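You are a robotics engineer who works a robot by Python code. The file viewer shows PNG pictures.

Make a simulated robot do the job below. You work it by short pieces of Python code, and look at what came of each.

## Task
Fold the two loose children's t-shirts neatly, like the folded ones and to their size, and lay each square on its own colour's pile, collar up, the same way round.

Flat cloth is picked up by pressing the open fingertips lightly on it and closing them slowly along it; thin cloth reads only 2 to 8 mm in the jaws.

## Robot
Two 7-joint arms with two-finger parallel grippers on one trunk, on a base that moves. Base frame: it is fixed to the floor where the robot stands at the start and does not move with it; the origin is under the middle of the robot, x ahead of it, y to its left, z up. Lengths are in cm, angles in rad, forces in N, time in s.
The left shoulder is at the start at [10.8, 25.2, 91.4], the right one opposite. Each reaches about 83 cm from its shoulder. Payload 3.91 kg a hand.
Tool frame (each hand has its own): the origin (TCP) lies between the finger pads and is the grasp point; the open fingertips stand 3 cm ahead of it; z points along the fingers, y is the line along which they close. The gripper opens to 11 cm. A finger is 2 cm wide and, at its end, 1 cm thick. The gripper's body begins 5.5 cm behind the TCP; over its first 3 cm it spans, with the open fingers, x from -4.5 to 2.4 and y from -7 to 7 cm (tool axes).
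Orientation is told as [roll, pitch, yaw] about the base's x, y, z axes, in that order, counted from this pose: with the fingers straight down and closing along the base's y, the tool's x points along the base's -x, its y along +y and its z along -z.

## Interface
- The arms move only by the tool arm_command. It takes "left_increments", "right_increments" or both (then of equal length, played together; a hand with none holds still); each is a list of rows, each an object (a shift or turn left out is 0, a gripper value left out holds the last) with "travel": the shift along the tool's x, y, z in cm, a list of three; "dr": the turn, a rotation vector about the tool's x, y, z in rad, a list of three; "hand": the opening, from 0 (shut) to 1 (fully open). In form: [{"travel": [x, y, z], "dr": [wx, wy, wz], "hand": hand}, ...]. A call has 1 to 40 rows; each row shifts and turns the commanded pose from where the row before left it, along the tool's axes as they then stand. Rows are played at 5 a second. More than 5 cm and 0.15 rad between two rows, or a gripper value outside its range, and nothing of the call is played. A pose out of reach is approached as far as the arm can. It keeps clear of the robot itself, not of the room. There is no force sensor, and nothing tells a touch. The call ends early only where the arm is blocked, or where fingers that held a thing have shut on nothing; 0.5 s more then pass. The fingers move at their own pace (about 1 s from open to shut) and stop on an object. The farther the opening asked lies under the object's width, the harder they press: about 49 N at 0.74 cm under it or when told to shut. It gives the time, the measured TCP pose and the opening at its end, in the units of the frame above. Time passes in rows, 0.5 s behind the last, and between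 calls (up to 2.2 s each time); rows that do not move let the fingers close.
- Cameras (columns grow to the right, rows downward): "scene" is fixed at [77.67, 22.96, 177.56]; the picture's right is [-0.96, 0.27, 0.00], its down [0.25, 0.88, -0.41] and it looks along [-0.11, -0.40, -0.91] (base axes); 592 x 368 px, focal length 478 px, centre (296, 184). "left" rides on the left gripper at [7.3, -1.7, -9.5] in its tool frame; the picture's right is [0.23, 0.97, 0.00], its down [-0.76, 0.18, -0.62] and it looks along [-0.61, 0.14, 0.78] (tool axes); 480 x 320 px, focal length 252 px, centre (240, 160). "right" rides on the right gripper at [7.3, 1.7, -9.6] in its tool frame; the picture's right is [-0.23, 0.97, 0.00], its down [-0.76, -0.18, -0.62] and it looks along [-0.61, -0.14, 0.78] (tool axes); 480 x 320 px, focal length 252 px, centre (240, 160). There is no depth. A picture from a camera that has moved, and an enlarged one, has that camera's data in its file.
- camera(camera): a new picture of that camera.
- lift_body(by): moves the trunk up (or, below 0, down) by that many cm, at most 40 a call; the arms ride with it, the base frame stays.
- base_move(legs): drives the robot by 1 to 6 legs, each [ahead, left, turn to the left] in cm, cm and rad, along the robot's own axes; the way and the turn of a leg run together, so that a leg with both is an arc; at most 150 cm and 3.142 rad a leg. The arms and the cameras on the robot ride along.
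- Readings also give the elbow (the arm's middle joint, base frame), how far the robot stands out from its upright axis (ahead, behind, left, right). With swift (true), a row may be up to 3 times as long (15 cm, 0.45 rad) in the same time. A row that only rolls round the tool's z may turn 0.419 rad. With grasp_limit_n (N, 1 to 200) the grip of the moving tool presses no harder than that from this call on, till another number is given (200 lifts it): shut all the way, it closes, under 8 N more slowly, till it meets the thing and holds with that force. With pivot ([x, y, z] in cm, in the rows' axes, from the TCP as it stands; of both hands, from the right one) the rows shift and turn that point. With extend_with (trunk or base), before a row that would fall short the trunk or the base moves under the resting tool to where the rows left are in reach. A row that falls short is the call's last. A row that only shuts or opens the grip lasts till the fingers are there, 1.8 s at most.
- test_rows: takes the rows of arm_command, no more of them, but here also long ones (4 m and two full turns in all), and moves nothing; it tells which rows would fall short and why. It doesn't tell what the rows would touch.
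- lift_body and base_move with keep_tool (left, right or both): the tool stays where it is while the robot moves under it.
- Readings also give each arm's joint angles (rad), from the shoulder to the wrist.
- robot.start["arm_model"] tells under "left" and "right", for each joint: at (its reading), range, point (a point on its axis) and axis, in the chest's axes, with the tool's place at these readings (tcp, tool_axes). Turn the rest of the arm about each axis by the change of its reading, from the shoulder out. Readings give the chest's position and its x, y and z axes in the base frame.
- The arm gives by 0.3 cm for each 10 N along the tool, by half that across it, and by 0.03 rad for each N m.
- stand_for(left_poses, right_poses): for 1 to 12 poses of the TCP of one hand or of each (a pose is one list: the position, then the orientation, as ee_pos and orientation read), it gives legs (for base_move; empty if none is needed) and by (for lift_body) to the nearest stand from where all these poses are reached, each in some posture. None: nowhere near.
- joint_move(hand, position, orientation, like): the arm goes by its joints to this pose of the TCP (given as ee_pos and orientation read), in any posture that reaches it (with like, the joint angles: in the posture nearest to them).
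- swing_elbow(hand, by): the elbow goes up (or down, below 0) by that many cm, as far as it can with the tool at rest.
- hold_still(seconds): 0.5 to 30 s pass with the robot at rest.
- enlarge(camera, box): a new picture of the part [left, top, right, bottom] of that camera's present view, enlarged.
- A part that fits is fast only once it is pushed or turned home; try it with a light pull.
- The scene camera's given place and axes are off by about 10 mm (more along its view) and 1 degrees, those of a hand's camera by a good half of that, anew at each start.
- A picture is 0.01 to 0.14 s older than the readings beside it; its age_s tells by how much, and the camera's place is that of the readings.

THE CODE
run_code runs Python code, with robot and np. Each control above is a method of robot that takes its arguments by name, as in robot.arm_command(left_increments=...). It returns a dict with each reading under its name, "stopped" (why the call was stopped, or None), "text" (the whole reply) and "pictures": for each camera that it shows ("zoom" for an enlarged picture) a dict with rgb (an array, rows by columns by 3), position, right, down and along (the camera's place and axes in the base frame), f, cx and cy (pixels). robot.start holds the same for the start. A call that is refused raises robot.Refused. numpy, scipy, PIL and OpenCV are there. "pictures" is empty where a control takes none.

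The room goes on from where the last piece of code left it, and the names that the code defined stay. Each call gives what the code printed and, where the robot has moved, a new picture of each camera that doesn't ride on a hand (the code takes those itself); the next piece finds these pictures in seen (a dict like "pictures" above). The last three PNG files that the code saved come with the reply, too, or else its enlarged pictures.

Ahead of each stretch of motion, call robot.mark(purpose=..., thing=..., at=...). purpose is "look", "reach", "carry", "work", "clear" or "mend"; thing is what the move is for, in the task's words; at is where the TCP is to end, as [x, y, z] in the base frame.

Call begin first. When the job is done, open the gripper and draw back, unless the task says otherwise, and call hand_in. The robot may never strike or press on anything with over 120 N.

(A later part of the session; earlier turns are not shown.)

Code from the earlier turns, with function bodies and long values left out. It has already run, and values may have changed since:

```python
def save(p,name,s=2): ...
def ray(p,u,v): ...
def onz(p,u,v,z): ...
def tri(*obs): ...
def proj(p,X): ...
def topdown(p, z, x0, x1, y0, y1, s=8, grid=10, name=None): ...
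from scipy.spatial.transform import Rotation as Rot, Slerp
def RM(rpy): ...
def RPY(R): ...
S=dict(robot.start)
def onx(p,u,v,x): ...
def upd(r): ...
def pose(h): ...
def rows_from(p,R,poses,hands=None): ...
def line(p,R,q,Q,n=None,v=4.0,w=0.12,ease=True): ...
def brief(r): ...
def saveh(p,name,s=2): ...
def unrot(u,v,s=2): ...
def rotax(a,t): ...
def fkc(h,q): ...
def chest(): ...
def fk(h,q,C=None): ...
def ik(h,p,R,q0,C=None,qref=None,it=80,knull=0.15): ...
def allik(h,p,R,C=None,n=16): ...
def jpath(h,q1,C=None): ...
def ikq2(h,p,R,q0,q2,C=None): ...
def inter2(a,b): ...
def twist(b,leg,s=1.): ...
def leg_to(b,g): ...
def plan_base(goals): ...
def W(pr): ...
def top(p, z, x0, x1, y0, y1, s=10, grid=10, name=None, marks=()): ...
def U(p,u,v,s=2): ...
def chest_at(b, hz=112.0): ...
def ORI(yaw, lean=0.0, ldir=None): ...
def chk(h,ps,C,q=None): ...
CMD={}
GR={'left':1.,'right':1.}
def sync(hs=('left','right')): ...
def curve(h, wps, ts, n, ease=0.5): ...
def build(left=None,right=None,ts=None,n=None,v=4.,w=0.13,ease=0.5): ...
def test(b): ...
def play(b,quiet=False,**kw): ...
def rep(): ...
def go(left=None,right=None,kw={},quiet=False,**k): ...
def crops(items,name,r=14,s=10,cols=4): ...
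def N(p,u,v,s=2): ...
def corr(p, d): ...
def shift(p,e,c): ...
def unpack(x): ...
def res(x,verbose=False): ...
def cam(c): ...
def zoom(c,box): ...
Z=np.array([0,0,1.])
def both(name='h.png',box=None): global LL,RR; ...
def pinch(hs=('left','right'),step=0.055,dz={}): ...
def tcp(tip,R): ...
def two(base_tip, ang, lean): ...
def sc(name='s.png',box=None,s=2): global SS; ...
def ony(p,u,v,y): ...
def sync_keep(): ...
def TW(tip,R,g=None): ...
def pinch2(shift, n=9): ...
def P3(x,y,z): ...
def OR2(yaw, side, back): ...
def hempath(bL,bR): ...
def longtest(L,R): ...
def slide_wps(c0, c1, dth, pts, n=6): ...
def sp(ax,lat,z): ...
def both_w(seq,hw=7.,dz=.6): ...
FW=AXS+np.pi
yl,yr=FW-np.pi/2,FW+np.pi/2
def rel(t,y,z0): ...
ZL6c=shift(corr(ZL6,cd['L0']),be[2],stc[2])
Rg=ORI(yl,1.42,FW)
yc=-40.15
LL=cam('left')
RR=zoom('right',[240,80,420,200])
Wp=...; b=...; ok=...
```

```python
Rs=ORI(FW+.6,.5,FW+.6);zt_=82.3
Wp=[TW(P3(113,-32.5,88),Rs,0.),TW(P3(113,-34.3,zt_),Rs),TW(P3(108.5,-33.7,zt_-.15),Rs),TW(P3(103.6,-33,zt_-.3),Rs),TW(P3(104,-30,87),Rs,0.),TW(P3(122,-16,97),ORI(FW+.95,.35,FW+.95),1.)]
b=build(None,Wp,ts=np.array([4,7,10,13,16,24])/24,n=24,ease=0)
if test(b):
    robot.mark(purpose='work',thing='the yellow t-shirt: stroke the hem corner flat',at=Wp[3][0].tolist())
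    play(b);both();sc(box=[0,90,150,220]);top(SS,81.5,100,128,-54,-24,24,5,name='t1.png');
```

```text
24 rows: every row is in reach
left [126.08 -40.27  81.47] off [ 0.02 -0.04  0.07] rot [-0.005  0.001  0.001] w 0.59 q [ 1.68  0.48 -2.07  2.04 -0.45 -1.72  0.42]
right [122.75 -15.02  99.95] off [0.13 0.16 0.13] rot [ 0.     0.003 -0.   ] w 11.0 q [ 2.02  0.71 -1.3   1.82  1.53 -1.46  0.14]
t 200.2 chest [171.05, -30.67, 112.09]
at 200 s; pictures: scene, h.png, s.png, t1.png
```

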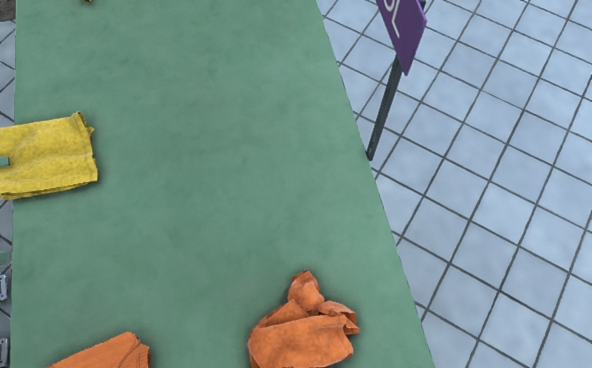

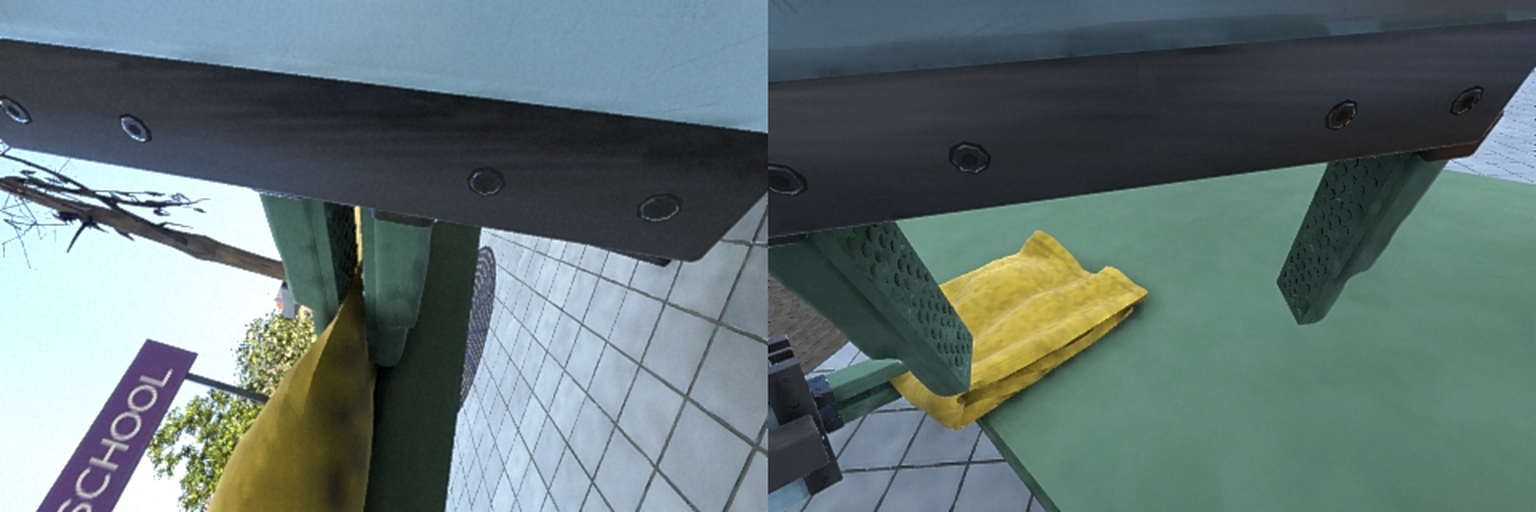

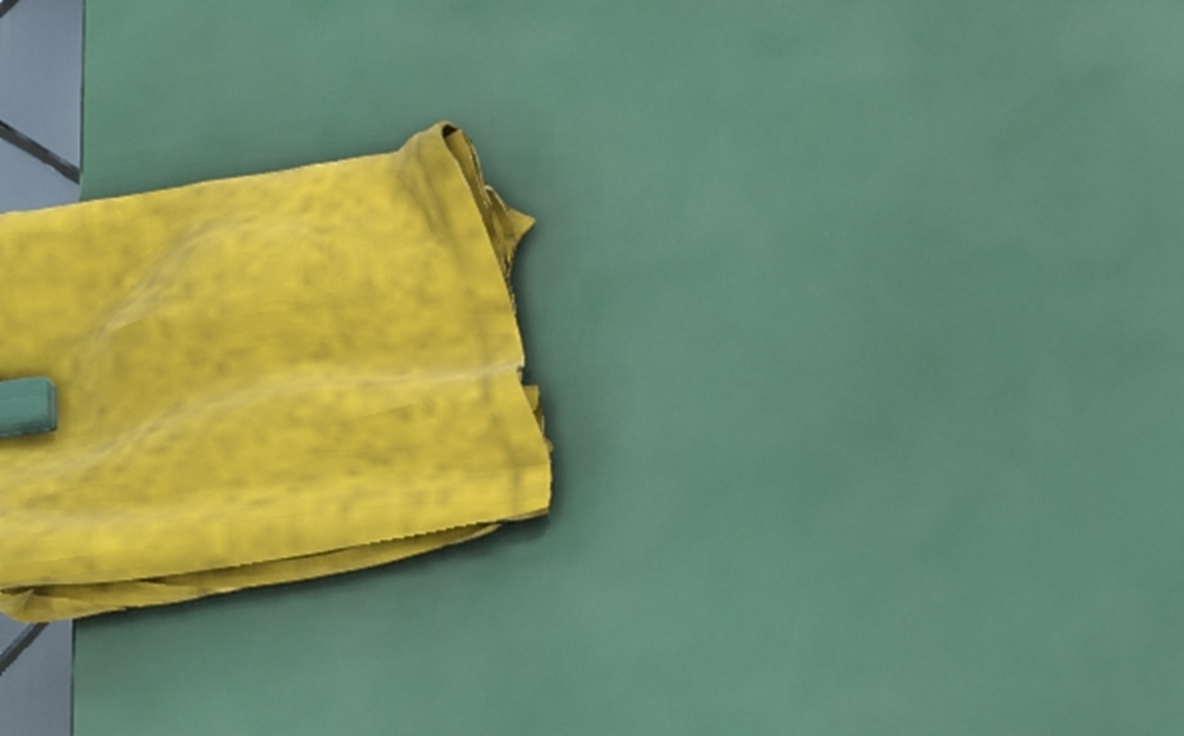

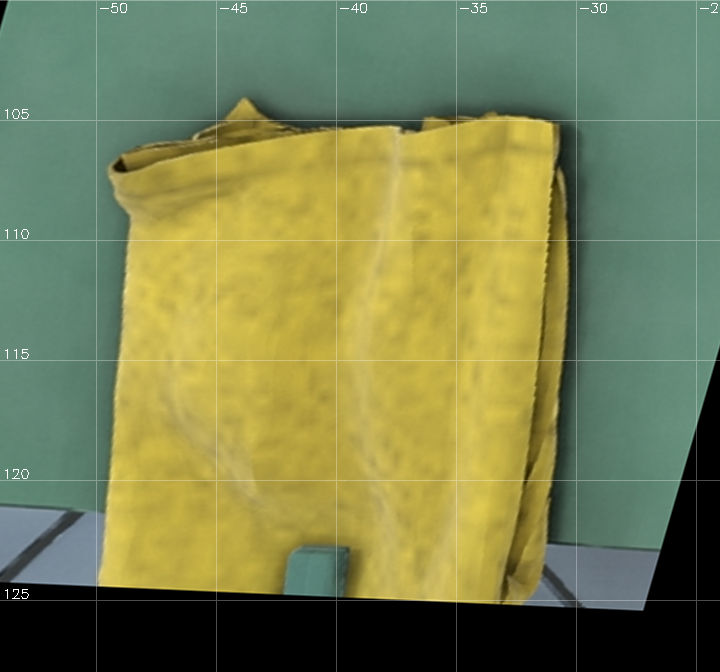

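```python
Wp=[TW(P3(122.6,yc,85.5),ORI(yl,1.15,FW)),TW(P3(120,yc,93),ORI(yl,.65,FW)),TW(P3(116.5,yc,100),ORI(yl,.2,FW)),TW(P3(116,yc,105),ORI(yl,0,FW))]
robot.mark(purpose='carry',thing='the folded yellow t-shirt',at=Wp[-1][0].tolist())
if CMD['left'][0][2]<85: go(Wp,None,v=2.5,w=.11)
both();sc(box=[0,20,200,200])
```

```text
17 rows: every row is in reach
left [116.08 -40.14 108.09] off [0.08 0.01 0.09] rot [-0.002  0.002  0.   ] w 0.53 q [ 2.29  0.3  -1.43  1.16  1.68 -1.84 -0.68]
right [122.69 -15.06  99.94] off [0.07 0.12 0.12] rot [-0.     0.003 -0.002] w 11.0 q [ 2.02  0.71 -1.3   1.81  1.54 -1.46  0.14]
t 204.0 chest [171.05, -30.67, 112.05]
at 205 s; pictures: scene, h.png, s.png
```

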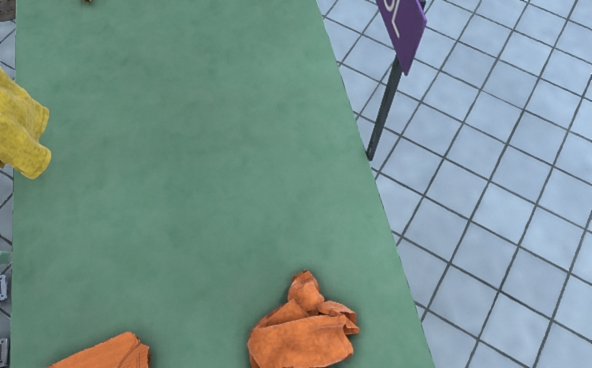

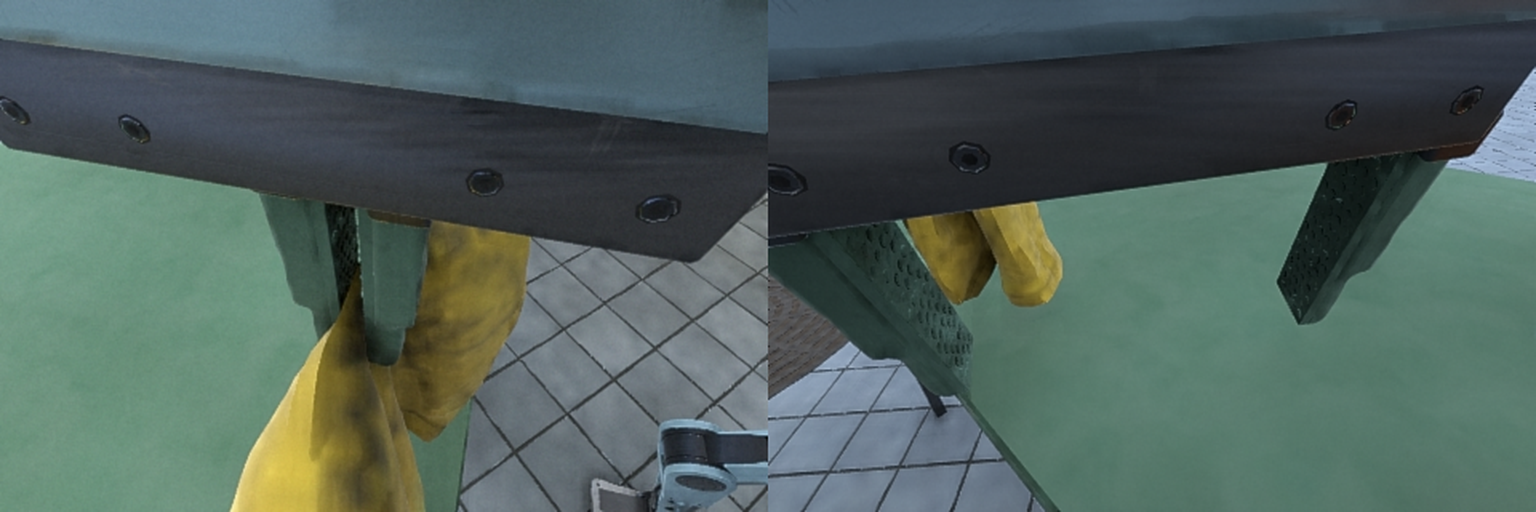

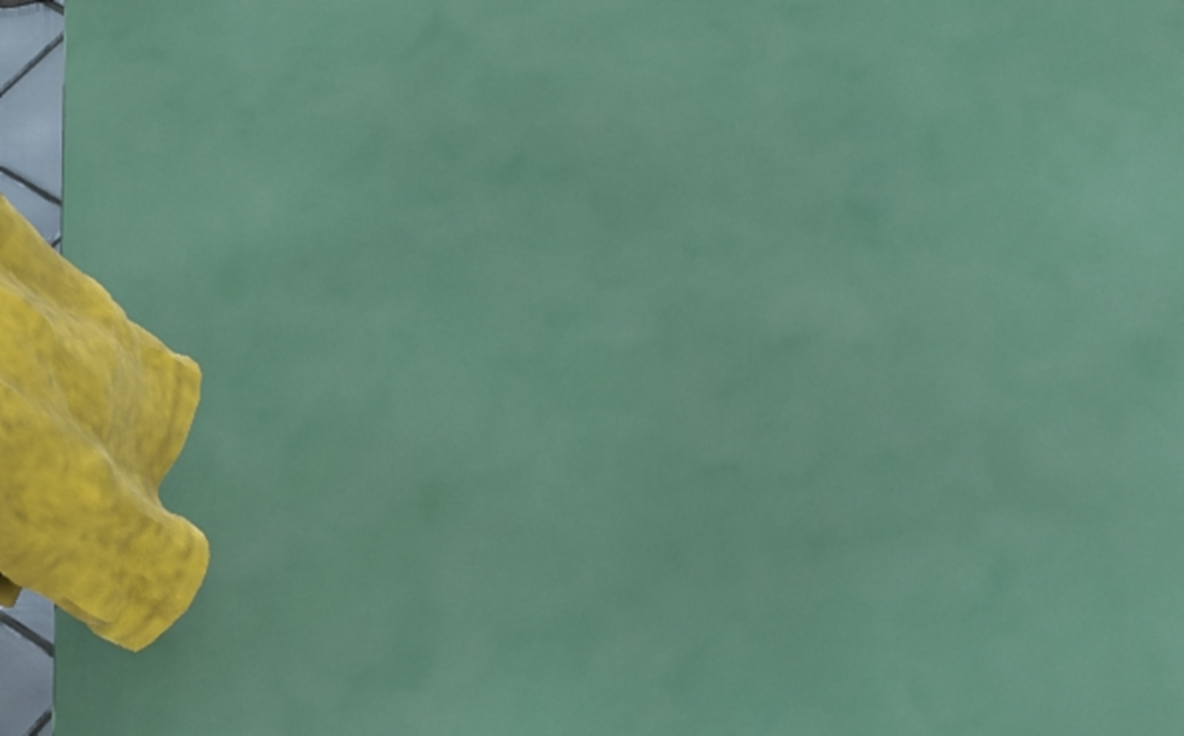

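```python
def as_if(B,wps):
    b=np.array(S['robot x, y, heading']);Rz=Rot.from_euler('z',b[2]-B[2]).as_matrix()
    return [(Rz@(w[0]-[B[0],B[1],0])+[b[0],b[1],0],Rz@w[1])+tuple(w[2:]) for w in wps]
PA=np.deg2rad(212.2);pa=np.array([np.cos(PA),np.sin(PA),0]);pr_=np.array([np.sin(PA),-np.cos(PA),0]);pf=P3(105.6,-91.0,0)
def lay(pf,PA,h,ztop,lat=0.):
    pa=np.array([np.cos(PA),np.sin(PA),0]);pr_=np.array([np.sin(PA),-np.cos(PA),0]);y=PA+(np.pi/2 if h=='left' else -np.pi/2)
    return [TW(pf+s*pa+lat*pr_+(ztop+z)*Z,ORI(y,l,PA)) for s,z,l in[(26.5,22,.35),(26,18.6,.35),(20,16.3,.45),(14,12,.6),(8.5,6.8,.8),(3.2,1.8,.98),(-2.5,5,.98)]]
turn=[TW(P3(116,-45,105),ORI(yl+1.2)),TW(P3(116,-52,105),ORI(yl+2.4)),TW(P3(117,-60,105),ORI(yl+3.3))]
for B in([144,-31,3.14],[144,-40,3.2],[146,-45,3.3],[140,-34,3.14]):
    print(B);longtest(turn+as_if(B,lay(pf,PA,'left',83)),None)
```

```text
[144, -31, 3.14]
left hand would fall short: row 4, 5 (row 4: the arm is stretched; short by 4.9 cm and 0.052 rad; another posture of the arm reaches the last pose; with extend_with the robot looks for a place from which the rows are in reach)
[144, -40, 3.2]
left hand would fall short: row 9, 10 (row 9: joint 3, 7 at its end (1 is at the shoulder); short by 2.5 cm and 0.052 rad; the last pose is in reach with the trunk moved by 5.0 cm; with extend_with the robot looks for a place from which the rows are in reach)
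[146, -45, 3.3]
left hand would fall short: row 10 (row 10: joint 4, 7 at its end (1 is at the shoulder); short by 1.3 cm and 0.0 rad; the last pose is in reach with the trunk moved by 5.0 cm; with extend_with the robot looks for a place from which the rows are in reach)
[140, -34, 3.14]
left hand would fall short: row 10 (row 10: joint 4 at its end (1 is at the shoulder); short by 0.4 cm and 0.0 rad; the last pose is in reach with the trunk moved by 5.0 cm; with extend_with the robot looks for a place from which the rows are in reach)
at 205 s; pictures: scene
```

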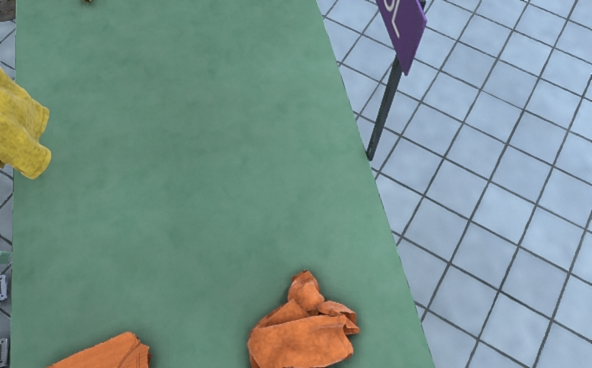

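```python
def lay(pf,PA,h,ztop,lat=0.,lend=.92):
    pa=np.array([np.cos(PA),np.sin(PA),0]);pr_=np.array([np.sin(PA),-np.cos(PA),0]);y=PA+(np.pi/2 if h=='left' else -np.pi/2)
    return [TW(pf+s*pa+lat*pr_+(ztop+z)*Z,ORI(y,l,PA)) for s,z,l in[(26.5,22,.45),(26,18.6,.45),(20,16.3,.5),(14,12,.6),(8.5,6.8,.76),(3.2,1.8,lend),(-1.5,4.5,lend)]]
for B in([142,-37,3.2],[144,-40,3.35],[144,-42,3.5],[146,-43,3.4],[142,-36,3.4],[141,-38,3.6]):
    print(B);longtest(turn+as_if(B,lay(pf,PA,'left',83)),None)
```

```text
[142, -37, 3.2]
every row is in reach
[144, -40, 3.35]
every row is in reach
[144, -42, 3.5]
left hand would fall short: row 4 (row 4: the arm is stretched; short by 1.4 cm and 0.035 rad; another posture of the arm reaches the last pose; with extend_with the robot looks for a place from which the rows are in reach)
[146, -43, 3.4]
every row is in reach
[142, -36, 3.4]
left hand would fall short: row 4 (row 4: the arm is stretched; short by 0.4 cm and 0.0 rad; another posture of the arm reaches the last pose; with extend_with the robot looks for a place from which the rows are in reach)
[141, -38, 3.6]
left hand would fall short: row 4, 5 (row 4: the arm is stretched; short by 4.5 cm and 0.087 rad; another posture of the arm reaches the last pose; with extend_with the robot looks for a place from which the rows are in reach)
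at 205 s; pictures: scene
```

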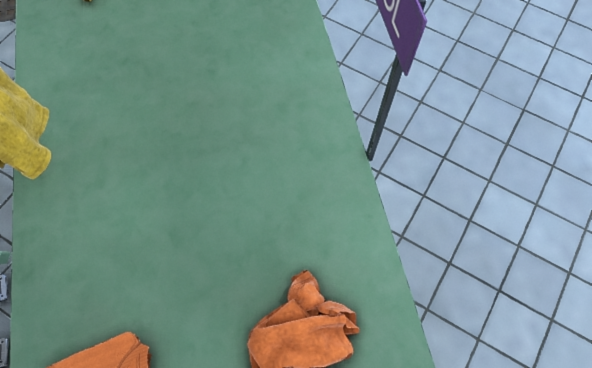

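```python
robot.mark(purpose='carry',thing='the folded yellow t-shirt to the yellow pile',at=[104.9,-91.4,86.6])
if S['robot x, y, heading'][0]>170:
    r=upd(robot.base_move(legs=[leg_to(np.array(S['robot x, y, heading']),[144.5,-41.5,3.35])]));sync();brief(r)
LW=lay(pf,PA,'left',83)
p0=CMD['left'][0]+3*CMD['left'][1][:,2];y0=RPY(CMD['left'][1])[2];y1=PA+np.pi/2;p1=LW[0][0]+3*LW[0][1][:,2];print(y0,y1)
Lw=[TW(p0+(p1-p0)*f+4*np.sin(np.pi*f)*np.array([1,0,0]),ORI(y0+(y1-y0)*f,.45*f*f,PA)) for f in(.25,.5,.75)]+[LW[0]]
pr0,Rr0=CMD['right'];tgt=(P3(99,-60,104),ORI(np.deg2rad(258),.25,np.deg2rad(258)))
sl=Slerp([0,1],Rot.from_matrix([Rr0,tgt[1]]))
Rw=[(pr0+(tgt[0]-pr0)*f,sl(f).as_matrix()) for f in(.1,.3,.65,1)]
b=build(Lw,Rw,ts=[.25,.5,.75,1],v=3.5,w=.145,ease=.35);test(b)
```

```text
t 207.7 stopped None
  left [88.33, -65.84, 108.04] [0.001, 0.002, 1.796] w 0.53 q [2.292, 0.3, -1.428, 1.155, 1.677, -1.843, -0.679] elb [113.49, -81.71, 118.49]
  right [88.48, -39.89, 99.91] [0.0, -0.351, -1.967] w 11.0 q [2.023, 0.705, -1.3, 1.812, 1.538, -1.463, 0.143] elb [101.41, -5.7, 110.4]
  base [144.6, -41.7, -2.925] chest [139.23, -42.98, 112.03] [-0.8542, -0.1887, -0.4845] trunk [-37.5, 13.9] out [65.0, 30.0, 40.0, 52.0]
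1.7960000000000003 5.2743849995268635
29 rows: every row is in reach
at 208 s; pictures: scene
```

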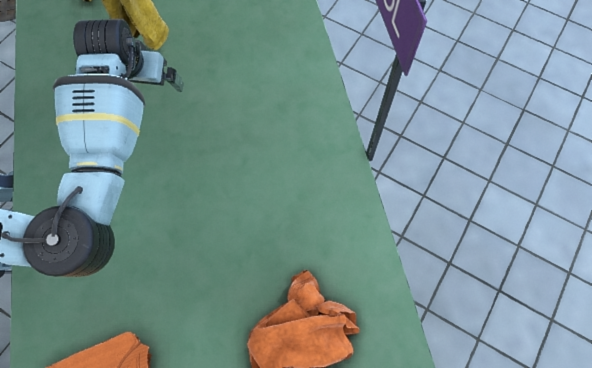

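```python
if RPY(CMD['left'][1])[2]>1.5: play(b)
LL=cam('left');RR=cam('right');saveh(LL,'a.png');saveh(RR,'b.png')
top(RR,83,78,118,-118,-76,18,5,name='t1.png',marks=[(84.2,-93.8),(93.7,-109.2),(110.2,-98.4),(100.8,-83.7),(103.5,-96.9)]);
```

```text
left [  84.34 -104.33  107.77] off [0.06 0.1  0.07] rot [-0.004  0.    -0.001] w 0.47 q [ 2.27  0.66 -1.44  0.69  1.31 -1.42  1.93]
right [ 99.04 -59.95 104.  ] off [0.04 0.05 0.  ] rot [0.    0.005 0.002] w 11.0 q [ 2.17  0.1  -1.34  1.55  1.57 -1.57  0.31]
t 217.0 chest [139.25, -42.97, 112.03]
at 218 s; pictures: scene, a.png, b.png, t1.png
```

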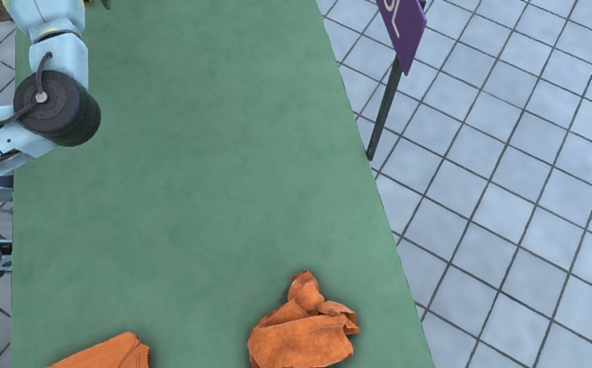

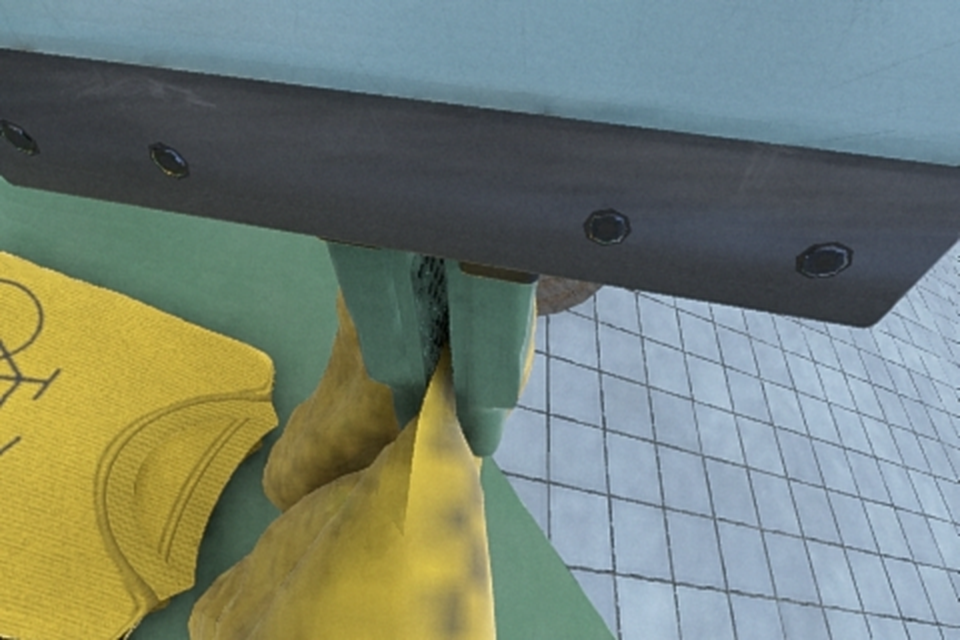

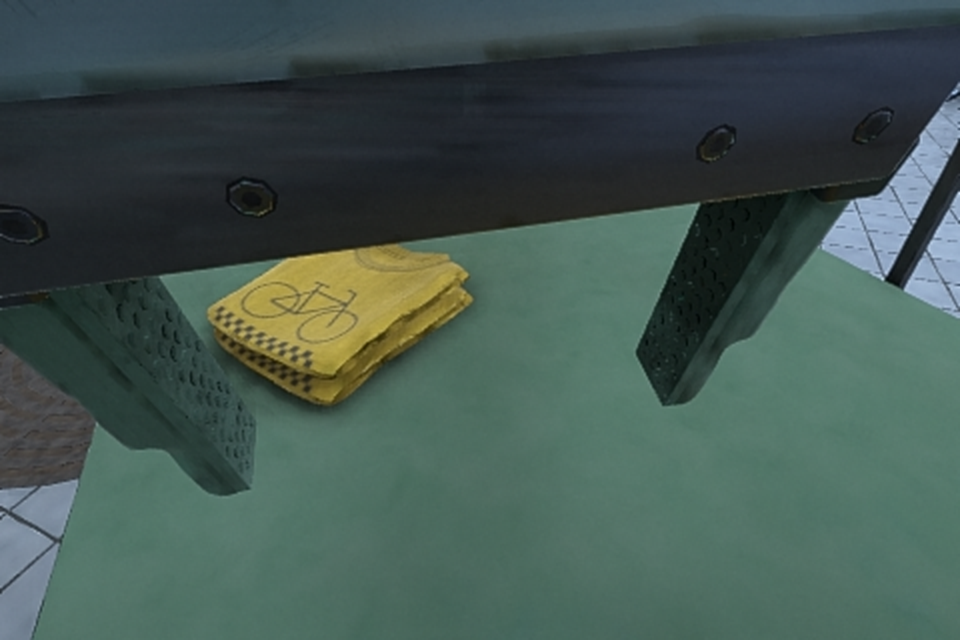

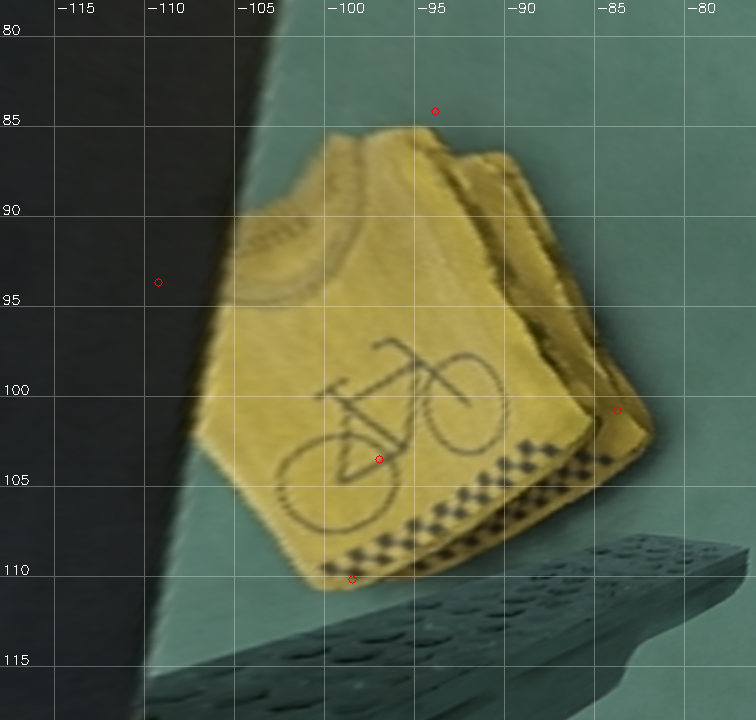

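```python
ZR=zoom('right',[230,100,390,207]);saveh(ZR,'b.png')
top(LL,83.2,78,118,-118,-76,18,5,name='t1.png',marks=[(84.2,-93.8),(93.7,-109.2),(110.2,-98.4),(100.8,-83.7),(99.46,-96.96),(84.8,-98.4),(90,-107)]);
```

```text
at 218 s; pictures: b.png, t1.png
```

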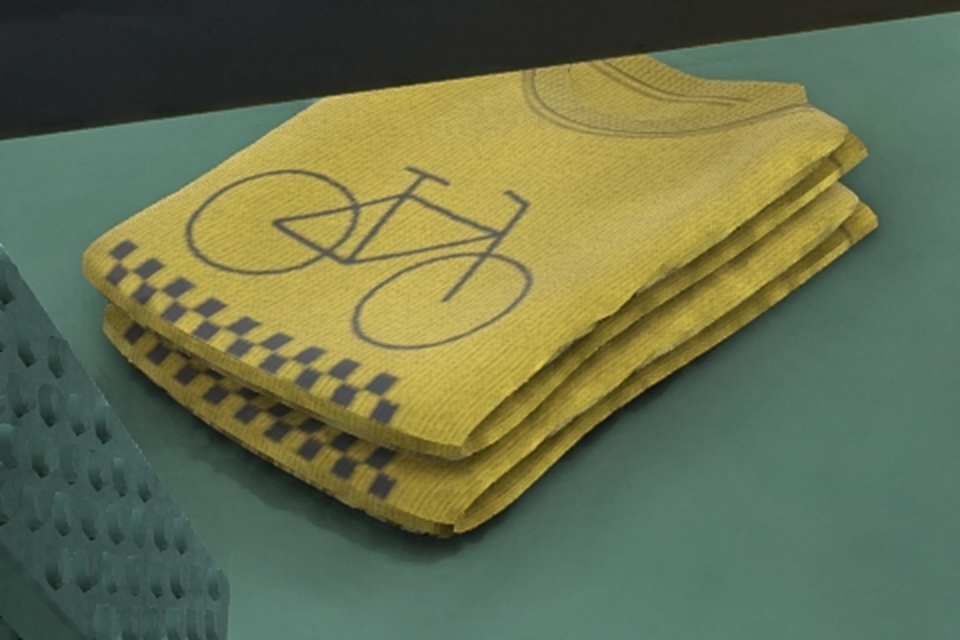

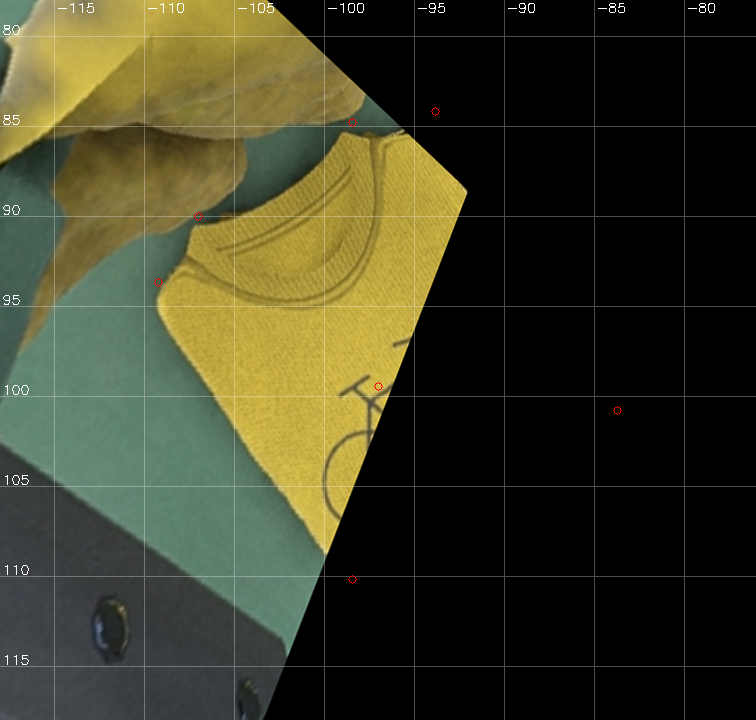

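```python
print('seat',tri(U(LL,20,379),U(ZR,406,195)),tri(U(LL,20,379),U(ZR,406,195),U(ZL6c,402,316)))
print('collar tip',tri(U(LL,195,582),U(ZR,805,86)),tri(U(LL,195,582),U(ZL6c,454,20)))
print('bar',tri(U(LL,19,437),U(ZR,505,191)))
for nm,a,b_ in[('hub',(ZL6c,367,432),(ZR,276,221)),('front hub',(ZL6c,591,351),(ZR,446,300)),('crank',(ZL6c,468,399),(ZR,351,261))]:print(nm,tri(U(*a),U(*b_)))
```

```text
seat (array([100.37, -97.49,  83.62]), [0.2, 0.2]) (array([100.14, -97.14,  83.96]), [0.33, 0.42, 0.43])
collar tip (array([ 85.48, -99.1 ,  83.16]), [0.01, 0.01]) (array([ 85.37, -98.67,  83.59]), [0.42, 0.42])
bar (array([ 97.28, -96.21,  83.61]), [0.2, 0.2])
hub (array([104.33, -96.71,  84.61]), [0.35, 0.35])
front hub (array([100.22, -90.37,  84.3 ]), [0.28, 0.28])
crank (array([102.52, -93.98,  84.16]), [0.29, 0.29])
at 218 s; pictures: none, as the robot has not moved
```

```python
pf=P3(106.3,-91.5,0)
LW=lay(pf,PA,'left',83.6,lat=.3)
y_=PA+np.pi/2
LW[1]=TW(pf+26.8*pa+.3*pr_+101.8*Z,ORI(y_,.45,PA))
b=build(LW[1:6],None,v=2.8,ease=.3)
if test(b) and CMD['left'][0][2]>105: play(b)
LL=cam('left');ZR=zoom('right',[220,90,400,210]);saveh(LL,'a.png');saveh(ZR,'b.png')
```

```text
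15 rows: every row is in reach
left [105.53 -91.59  87.26] off [0.08 0.09 0.04] rot [ 0.003  0.002 -0.001] w 0.47 q [ 0.92  1.33 -0.76  2.3   0.27 -1.24  3.01]
right [ 99.04 -59.94 104.05] off [0.04 0.06 0.05] rot [0.    0.005 0.001] w 11.0 q [ 2.17  0.1  -1.34  1.55  1.58 -1.58  0.32]
t 222.8 chest [139.22, -42.98, 111.97]
at 224 s; pictures: scene, a.png, b.png
```

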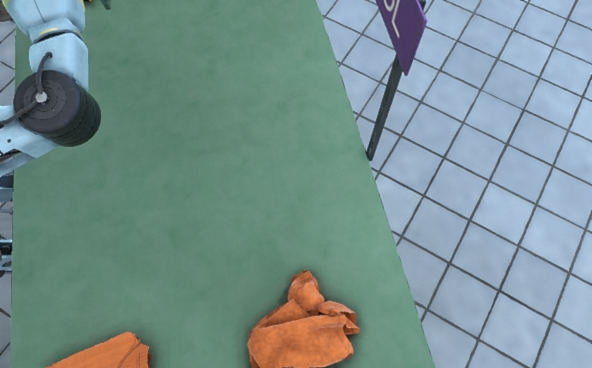

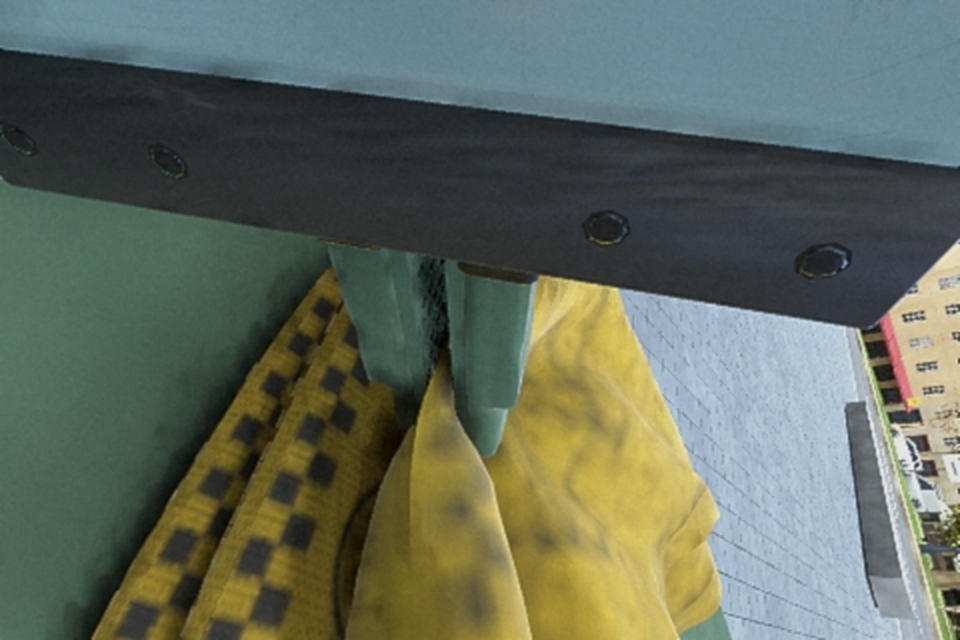

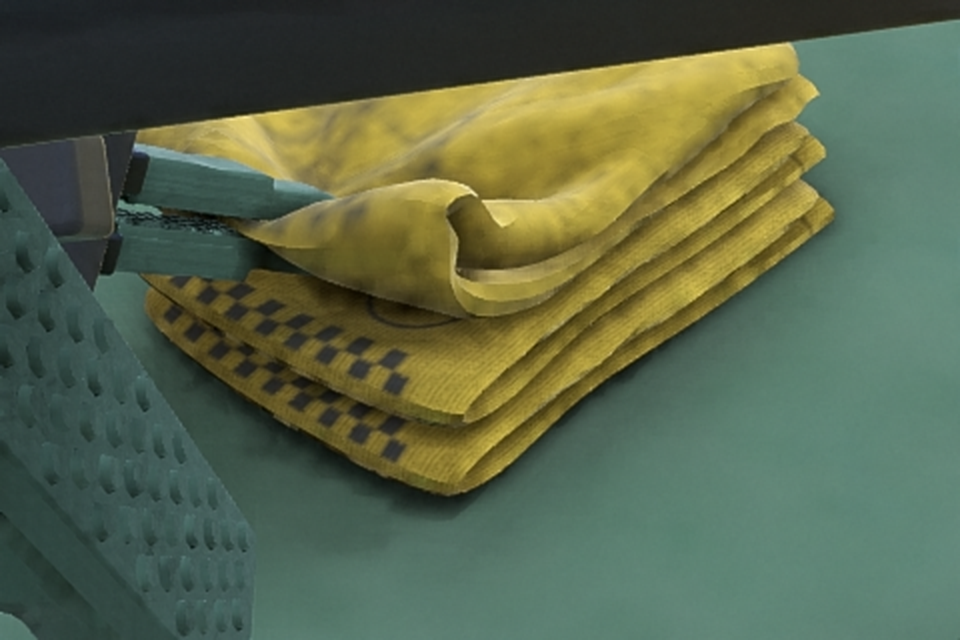

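```python
p,R=CMD['left'];up=R[:,1]*np.sign(R[2,1])
tipn=p+3*R[:,2]
Wp=[(p+.9*up,R,.2),TW(tipn+.9*up-4.6*pa+2.2*Z,ORI(y_,.85,PA),.2),TW(tipn-6*pa+9*Z,ORI(y_-.6,.45,PA),.6),(pf+1*pa-1.0*pr_+104*Z,ORI(PA,0.),1.)]
b=build(Wp,None,ts=np.array([3,8,13,25])/25,n=25,ease=0)
if test(b) and GR['left']<.1:
    robot.mark(purpose='clear',thing='the folded yellow t-shirt on its pile',at=Wp[-1][0].tolist())
    play(b,grasp_limit_n=200)
LL=cam('left');ZR=zoom('right',[220,90,400,210]);saveh(LL,'a.png');saveh(ZR,'b.png')
PY=[(85.0,-94.3),(94.4,-109.7),(110.9,-98.9),(101.5,-84.2),(85.5,-99),(90.6,-107.5)]
top(LL,86,78,118,-118,-76,18,5,name='t1.png',marks=PY);
```

```text
25 rows: every row is in reach
left [106.19 -92.77 103.97] off [ 0.2   0.11 -0.03] rot [ 0.003 -0.001 -0.001] w 11.0 q [ 2.    1.15 -1.09  1.74  1.61 -1.97  0.92]
right [ 99.05 -59.94 104.06] off [0.05 0.06 0.06] rot [0.    0.005 0.003] w 11.0 q [ 2.17  0.1  -1.34  1.55  1.58 -1.58  0.32]
t 232.1 chest [139.23, -42.97, 111.88]
at 232 s; pictures: scene, a.png, b.png, t1.png
```

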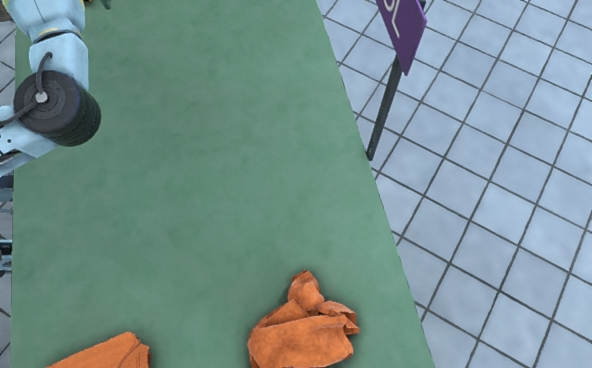

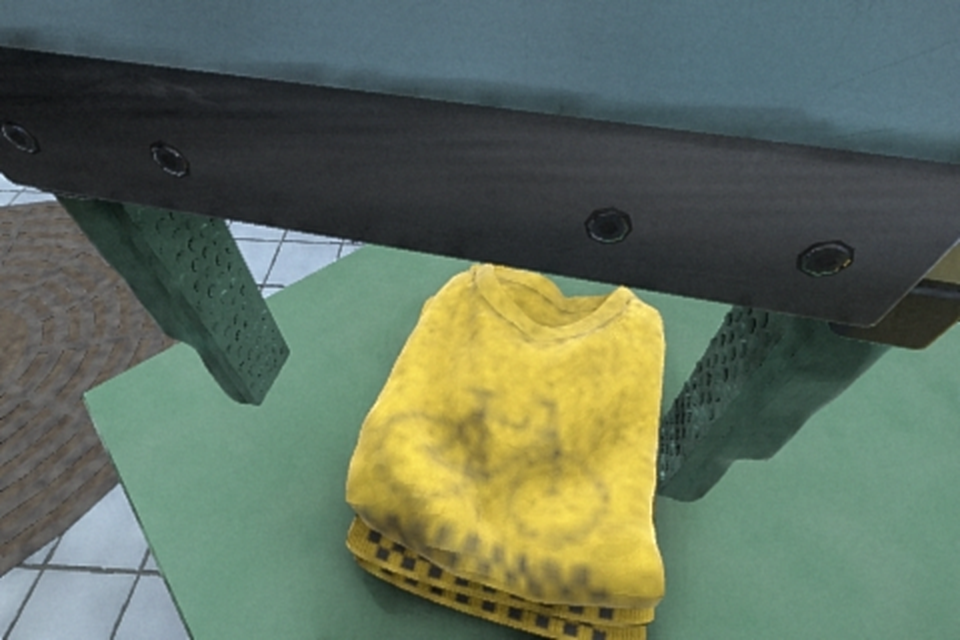

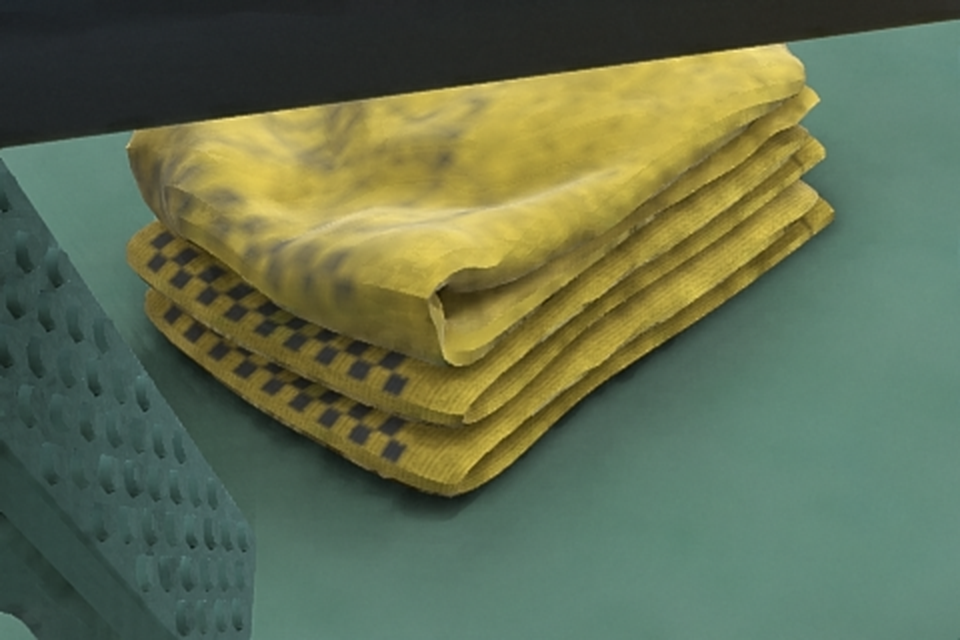

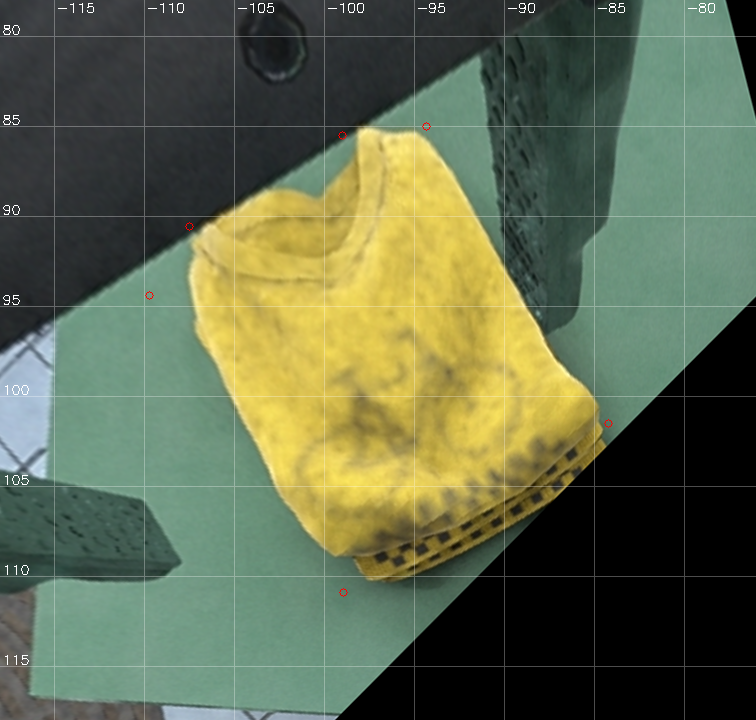

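```python
robot.mark(purpose='look',thing='the folded yellow t-shirt on its pile',at=[92,-66,98])
az=np.deg2rad(262)
go(None,[(P3(93,-66,97),ORI(az,.5,az))],v=3)
ZR=zoom('right',[170,60,400,213]);saveh(ZR,'b.png');ZLL=zoom('left',[90,0,370,187]);saveh(ZLL,'a.png')
```

```text
5 rows: every row is in reach
left [106.21 -92.78 103.96] off [ 0.22  0.1  -0.04] rot [0.002 0.001 0.001] w 11.0 q [ 1.99  1.16 -1.1   1.74  1.6  -1.96  0.93]
right [ 92.99 -65.95  97.01] off [-0.01  0.05  0.01] rot [-0.001  0.002  0.004] w 11.0 q [ 1.99  0.06 -1.37  1.35  1.42 -1.24  0.05]
t 233.6 chest [139.24, -42.99, 112.01]
at 234 s; pictures: scene, b.png, a.png
```

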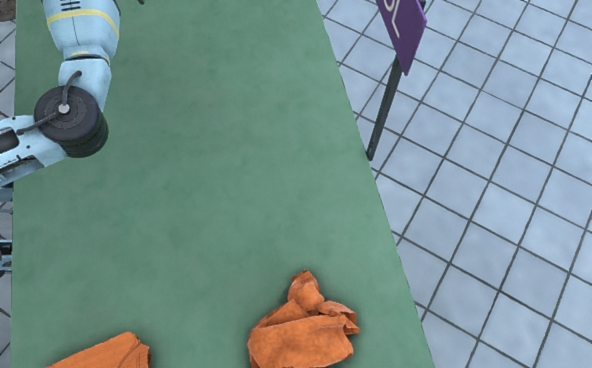

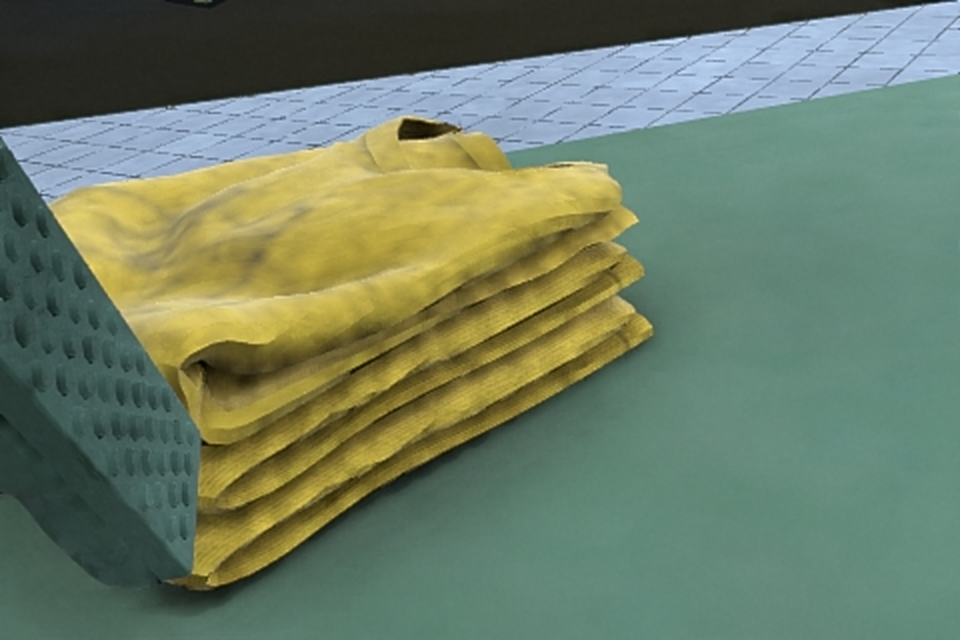

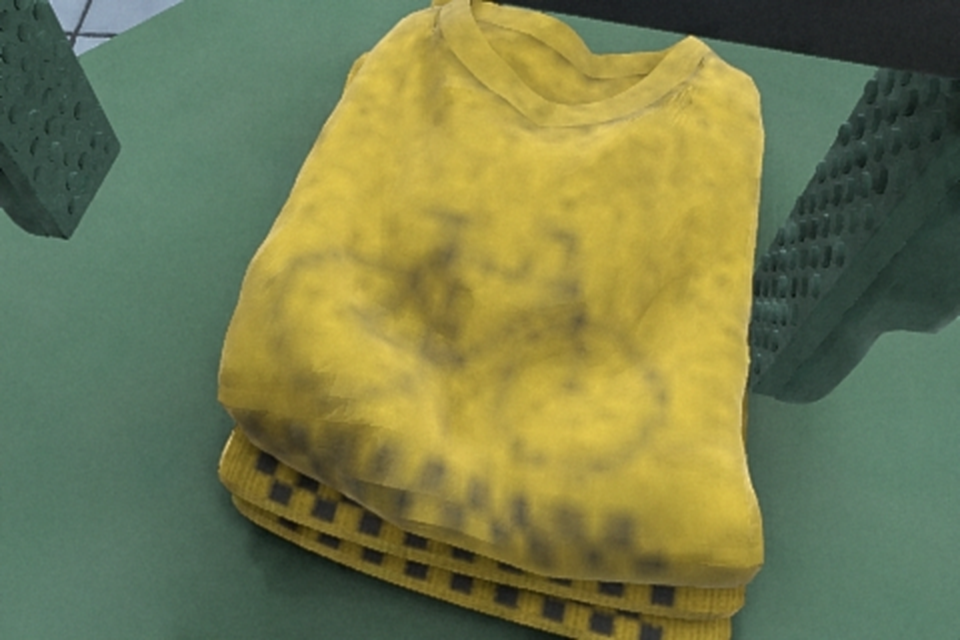

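```python
def SL(X): d=np.array(X)-pf;return 's %.1f lat %.1f z %.1f'%(d@pa,d@pr_,X[2])
for nm,a,b_ in[('L collar tip',(LL,483,264),(ZR,415,120)),('R collar tip',(ZLL,693,37),(ZR,592,164)),('R fold corner top',(ZLL,762,565),(ZR,182,368)),('collar front',(ZLL,548,105),(ZR,455,170)),('R shoulder',(ZLL,755,88),(ZR,620,190))]:
    X_,e=tri(U(*a),U(*b_));print(nm,SL(X_),e)
for z in(85,86,87): print(z,'L fold corner',SL(onz(*U(ZLL,220,395),z)),'| L side',SL(onz(*U(ZLL,295,185),z)),'| L shoulder',SL(onz(*U(ZLL,370,55),z)),'| R side',SL(onz(*U(ZLL,750,330),z)))
print('pile corner L',SL(onz(*U(ZLL,220,470),83.2)),'R',SL(onz(*U(ZLL,743,610),83.2)))
```

```text
L collar tip s 19.3 lat -4.4 z 88.1 [0.02, 0.02]
R collar tip s 20.5 lat 5.7 z 87.0 [0.09, 0.09]
R fold corner top s 0.7 lat 8.2 z 88.0 [0.05, 0.05]
collar front s 16.5 lat 0.6 z 86.7 [0.75, 0.75]
R shoulder s 18.9 lat 8.5 z 86.6 [0.32, 0.32]
85 L fold corner s 2.5 lat -8.4 z 85.0 | L side s 10.8 lat -8.7 z 85.0 | L shoulder s 17.9 lat -7.7 z 85.0 | R side s 8.8 lat 8.6 z 85.0
86 L fold corner s 2.2 lat -8.1 z 86.0 | L side s 10.2 lat -8.4 z 86.0 | L shoulder s 17.1 lat -7.4 z 86.0 | R side s 8.3 lat 8.4 z 86.0
87 L fold corner s 1.9 lat -7.7 z 87.0 | L side s 9.7 lat -8.0 z 87.0 | L shoulder s 16.3 lat -7.1 z 87.0 | R side s 7.8 lat 8.1 z 87.0
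pile corner L s 0.7 lat -8.0 z 83.2 R s 0.5 lat 9.0 z 83.2
at 234 s; pictures: none, as the robot has not moved
```

```python
Rp=ORI(PA)
def pp(s,lat,z,g=None): return TW(pf+s*pa+lat*pr_+z*Z,Rp,g)
robot.mark(purpose='work',thing='the folded yellow t-shirt: pat it flat',at=pp(16.3,.4,84.6)[0].tolist())
go([pp(16.3,.4,90,.74),pp(16.3,.4,86,.76),pp(16.3,.2,84.6,.84)],None,ts=[.55,.78,1],n=14,ease=.2)
ZR=zoom('right',[170,60,400,213]);saveh(ZR,'b.png');LL=cam('left');saveh(LL,'a.png')
```

```text
14 rows: every row is in reach
left [ 92.53 -99.84  87.94] off [0.13 0.18 0.34] rot [-0.004  0.002 -0.001] w 9.23 q [ 1.87  0.78 -1.27  0.94  1.36 -1.6   0.48]
right [ 93.07 -65.86  97.07] off [0.07 0.14 0.07] rot [-0.001  0.002  0.002] w 11.0 q [ 1.99  0.06 -1.37  1.35  1.41 -1.24  0.05]
t 236.6 chest [139.31, -42.89, 112.04]
at 237 s; pictures: scene, b.png, a.png
```

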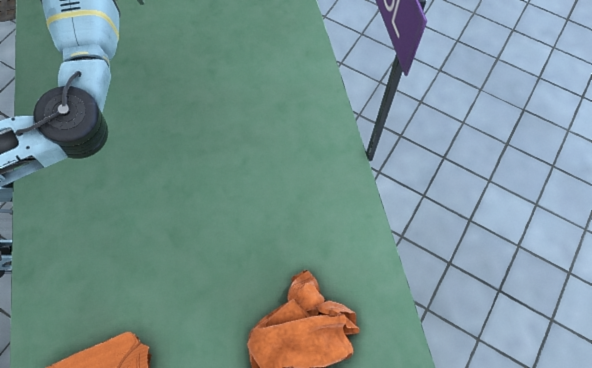

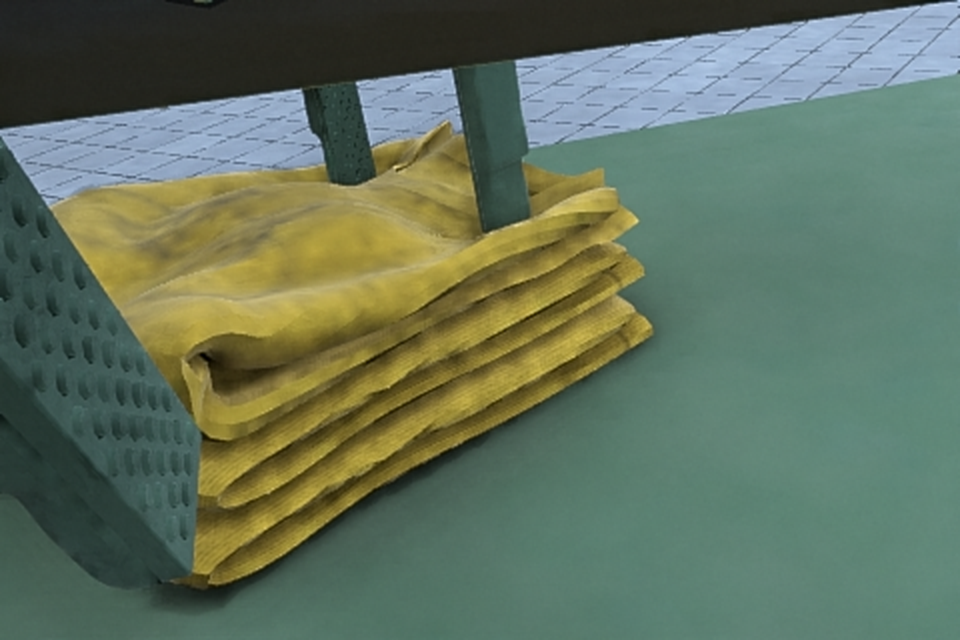

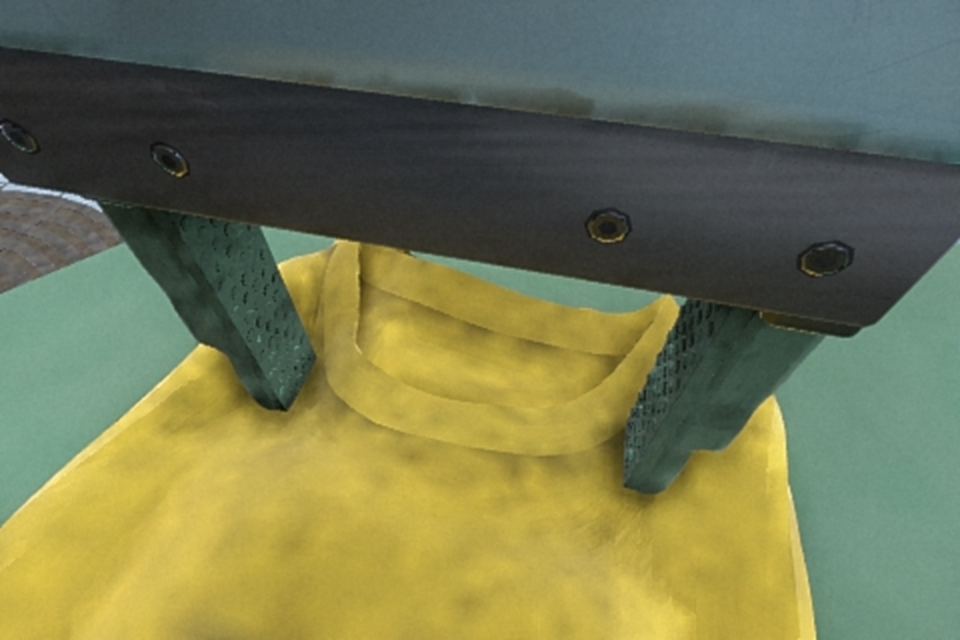

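```python
robot.mark(purpose='work',thing='the folded yellow t-shirt: press its fold',at=pp(2.3,.2,84.3)[0].tolist())
go([pp(15,.2,89.5,.84),pp(4,.2,91,1.),pp(2.6,.2,88),pp(2.3,.2,84.3)],None,v=2.5,ease=.3)
ZR=zoom('right',[170,60,400,213]);saveh(ZR,'b.png');LL=cam('left');saveh(LL,'a.png')
```

```text
14 rows: every row is in reach
left [104.4  -92.41  87.95] off [0.15 0.15 0.65] rot [-0.005  0.003  0.002] w 10.89 q [ 1.72  1.16 -1.24  1.74  1.43 -1.6   0.9 ]
right [ 93.1  -65.84  97.09] off [0.1  0.16 0.09] rot [-0.001  0.002  0.002] w 11.0 q [ 1.99  0.06 -1.37  1.35  1.41 -1.24  0.05]
t 240.0 chest [139.36, -42.86, 112.11]
at 241 s; pictures: scene, b.png, a.png
```

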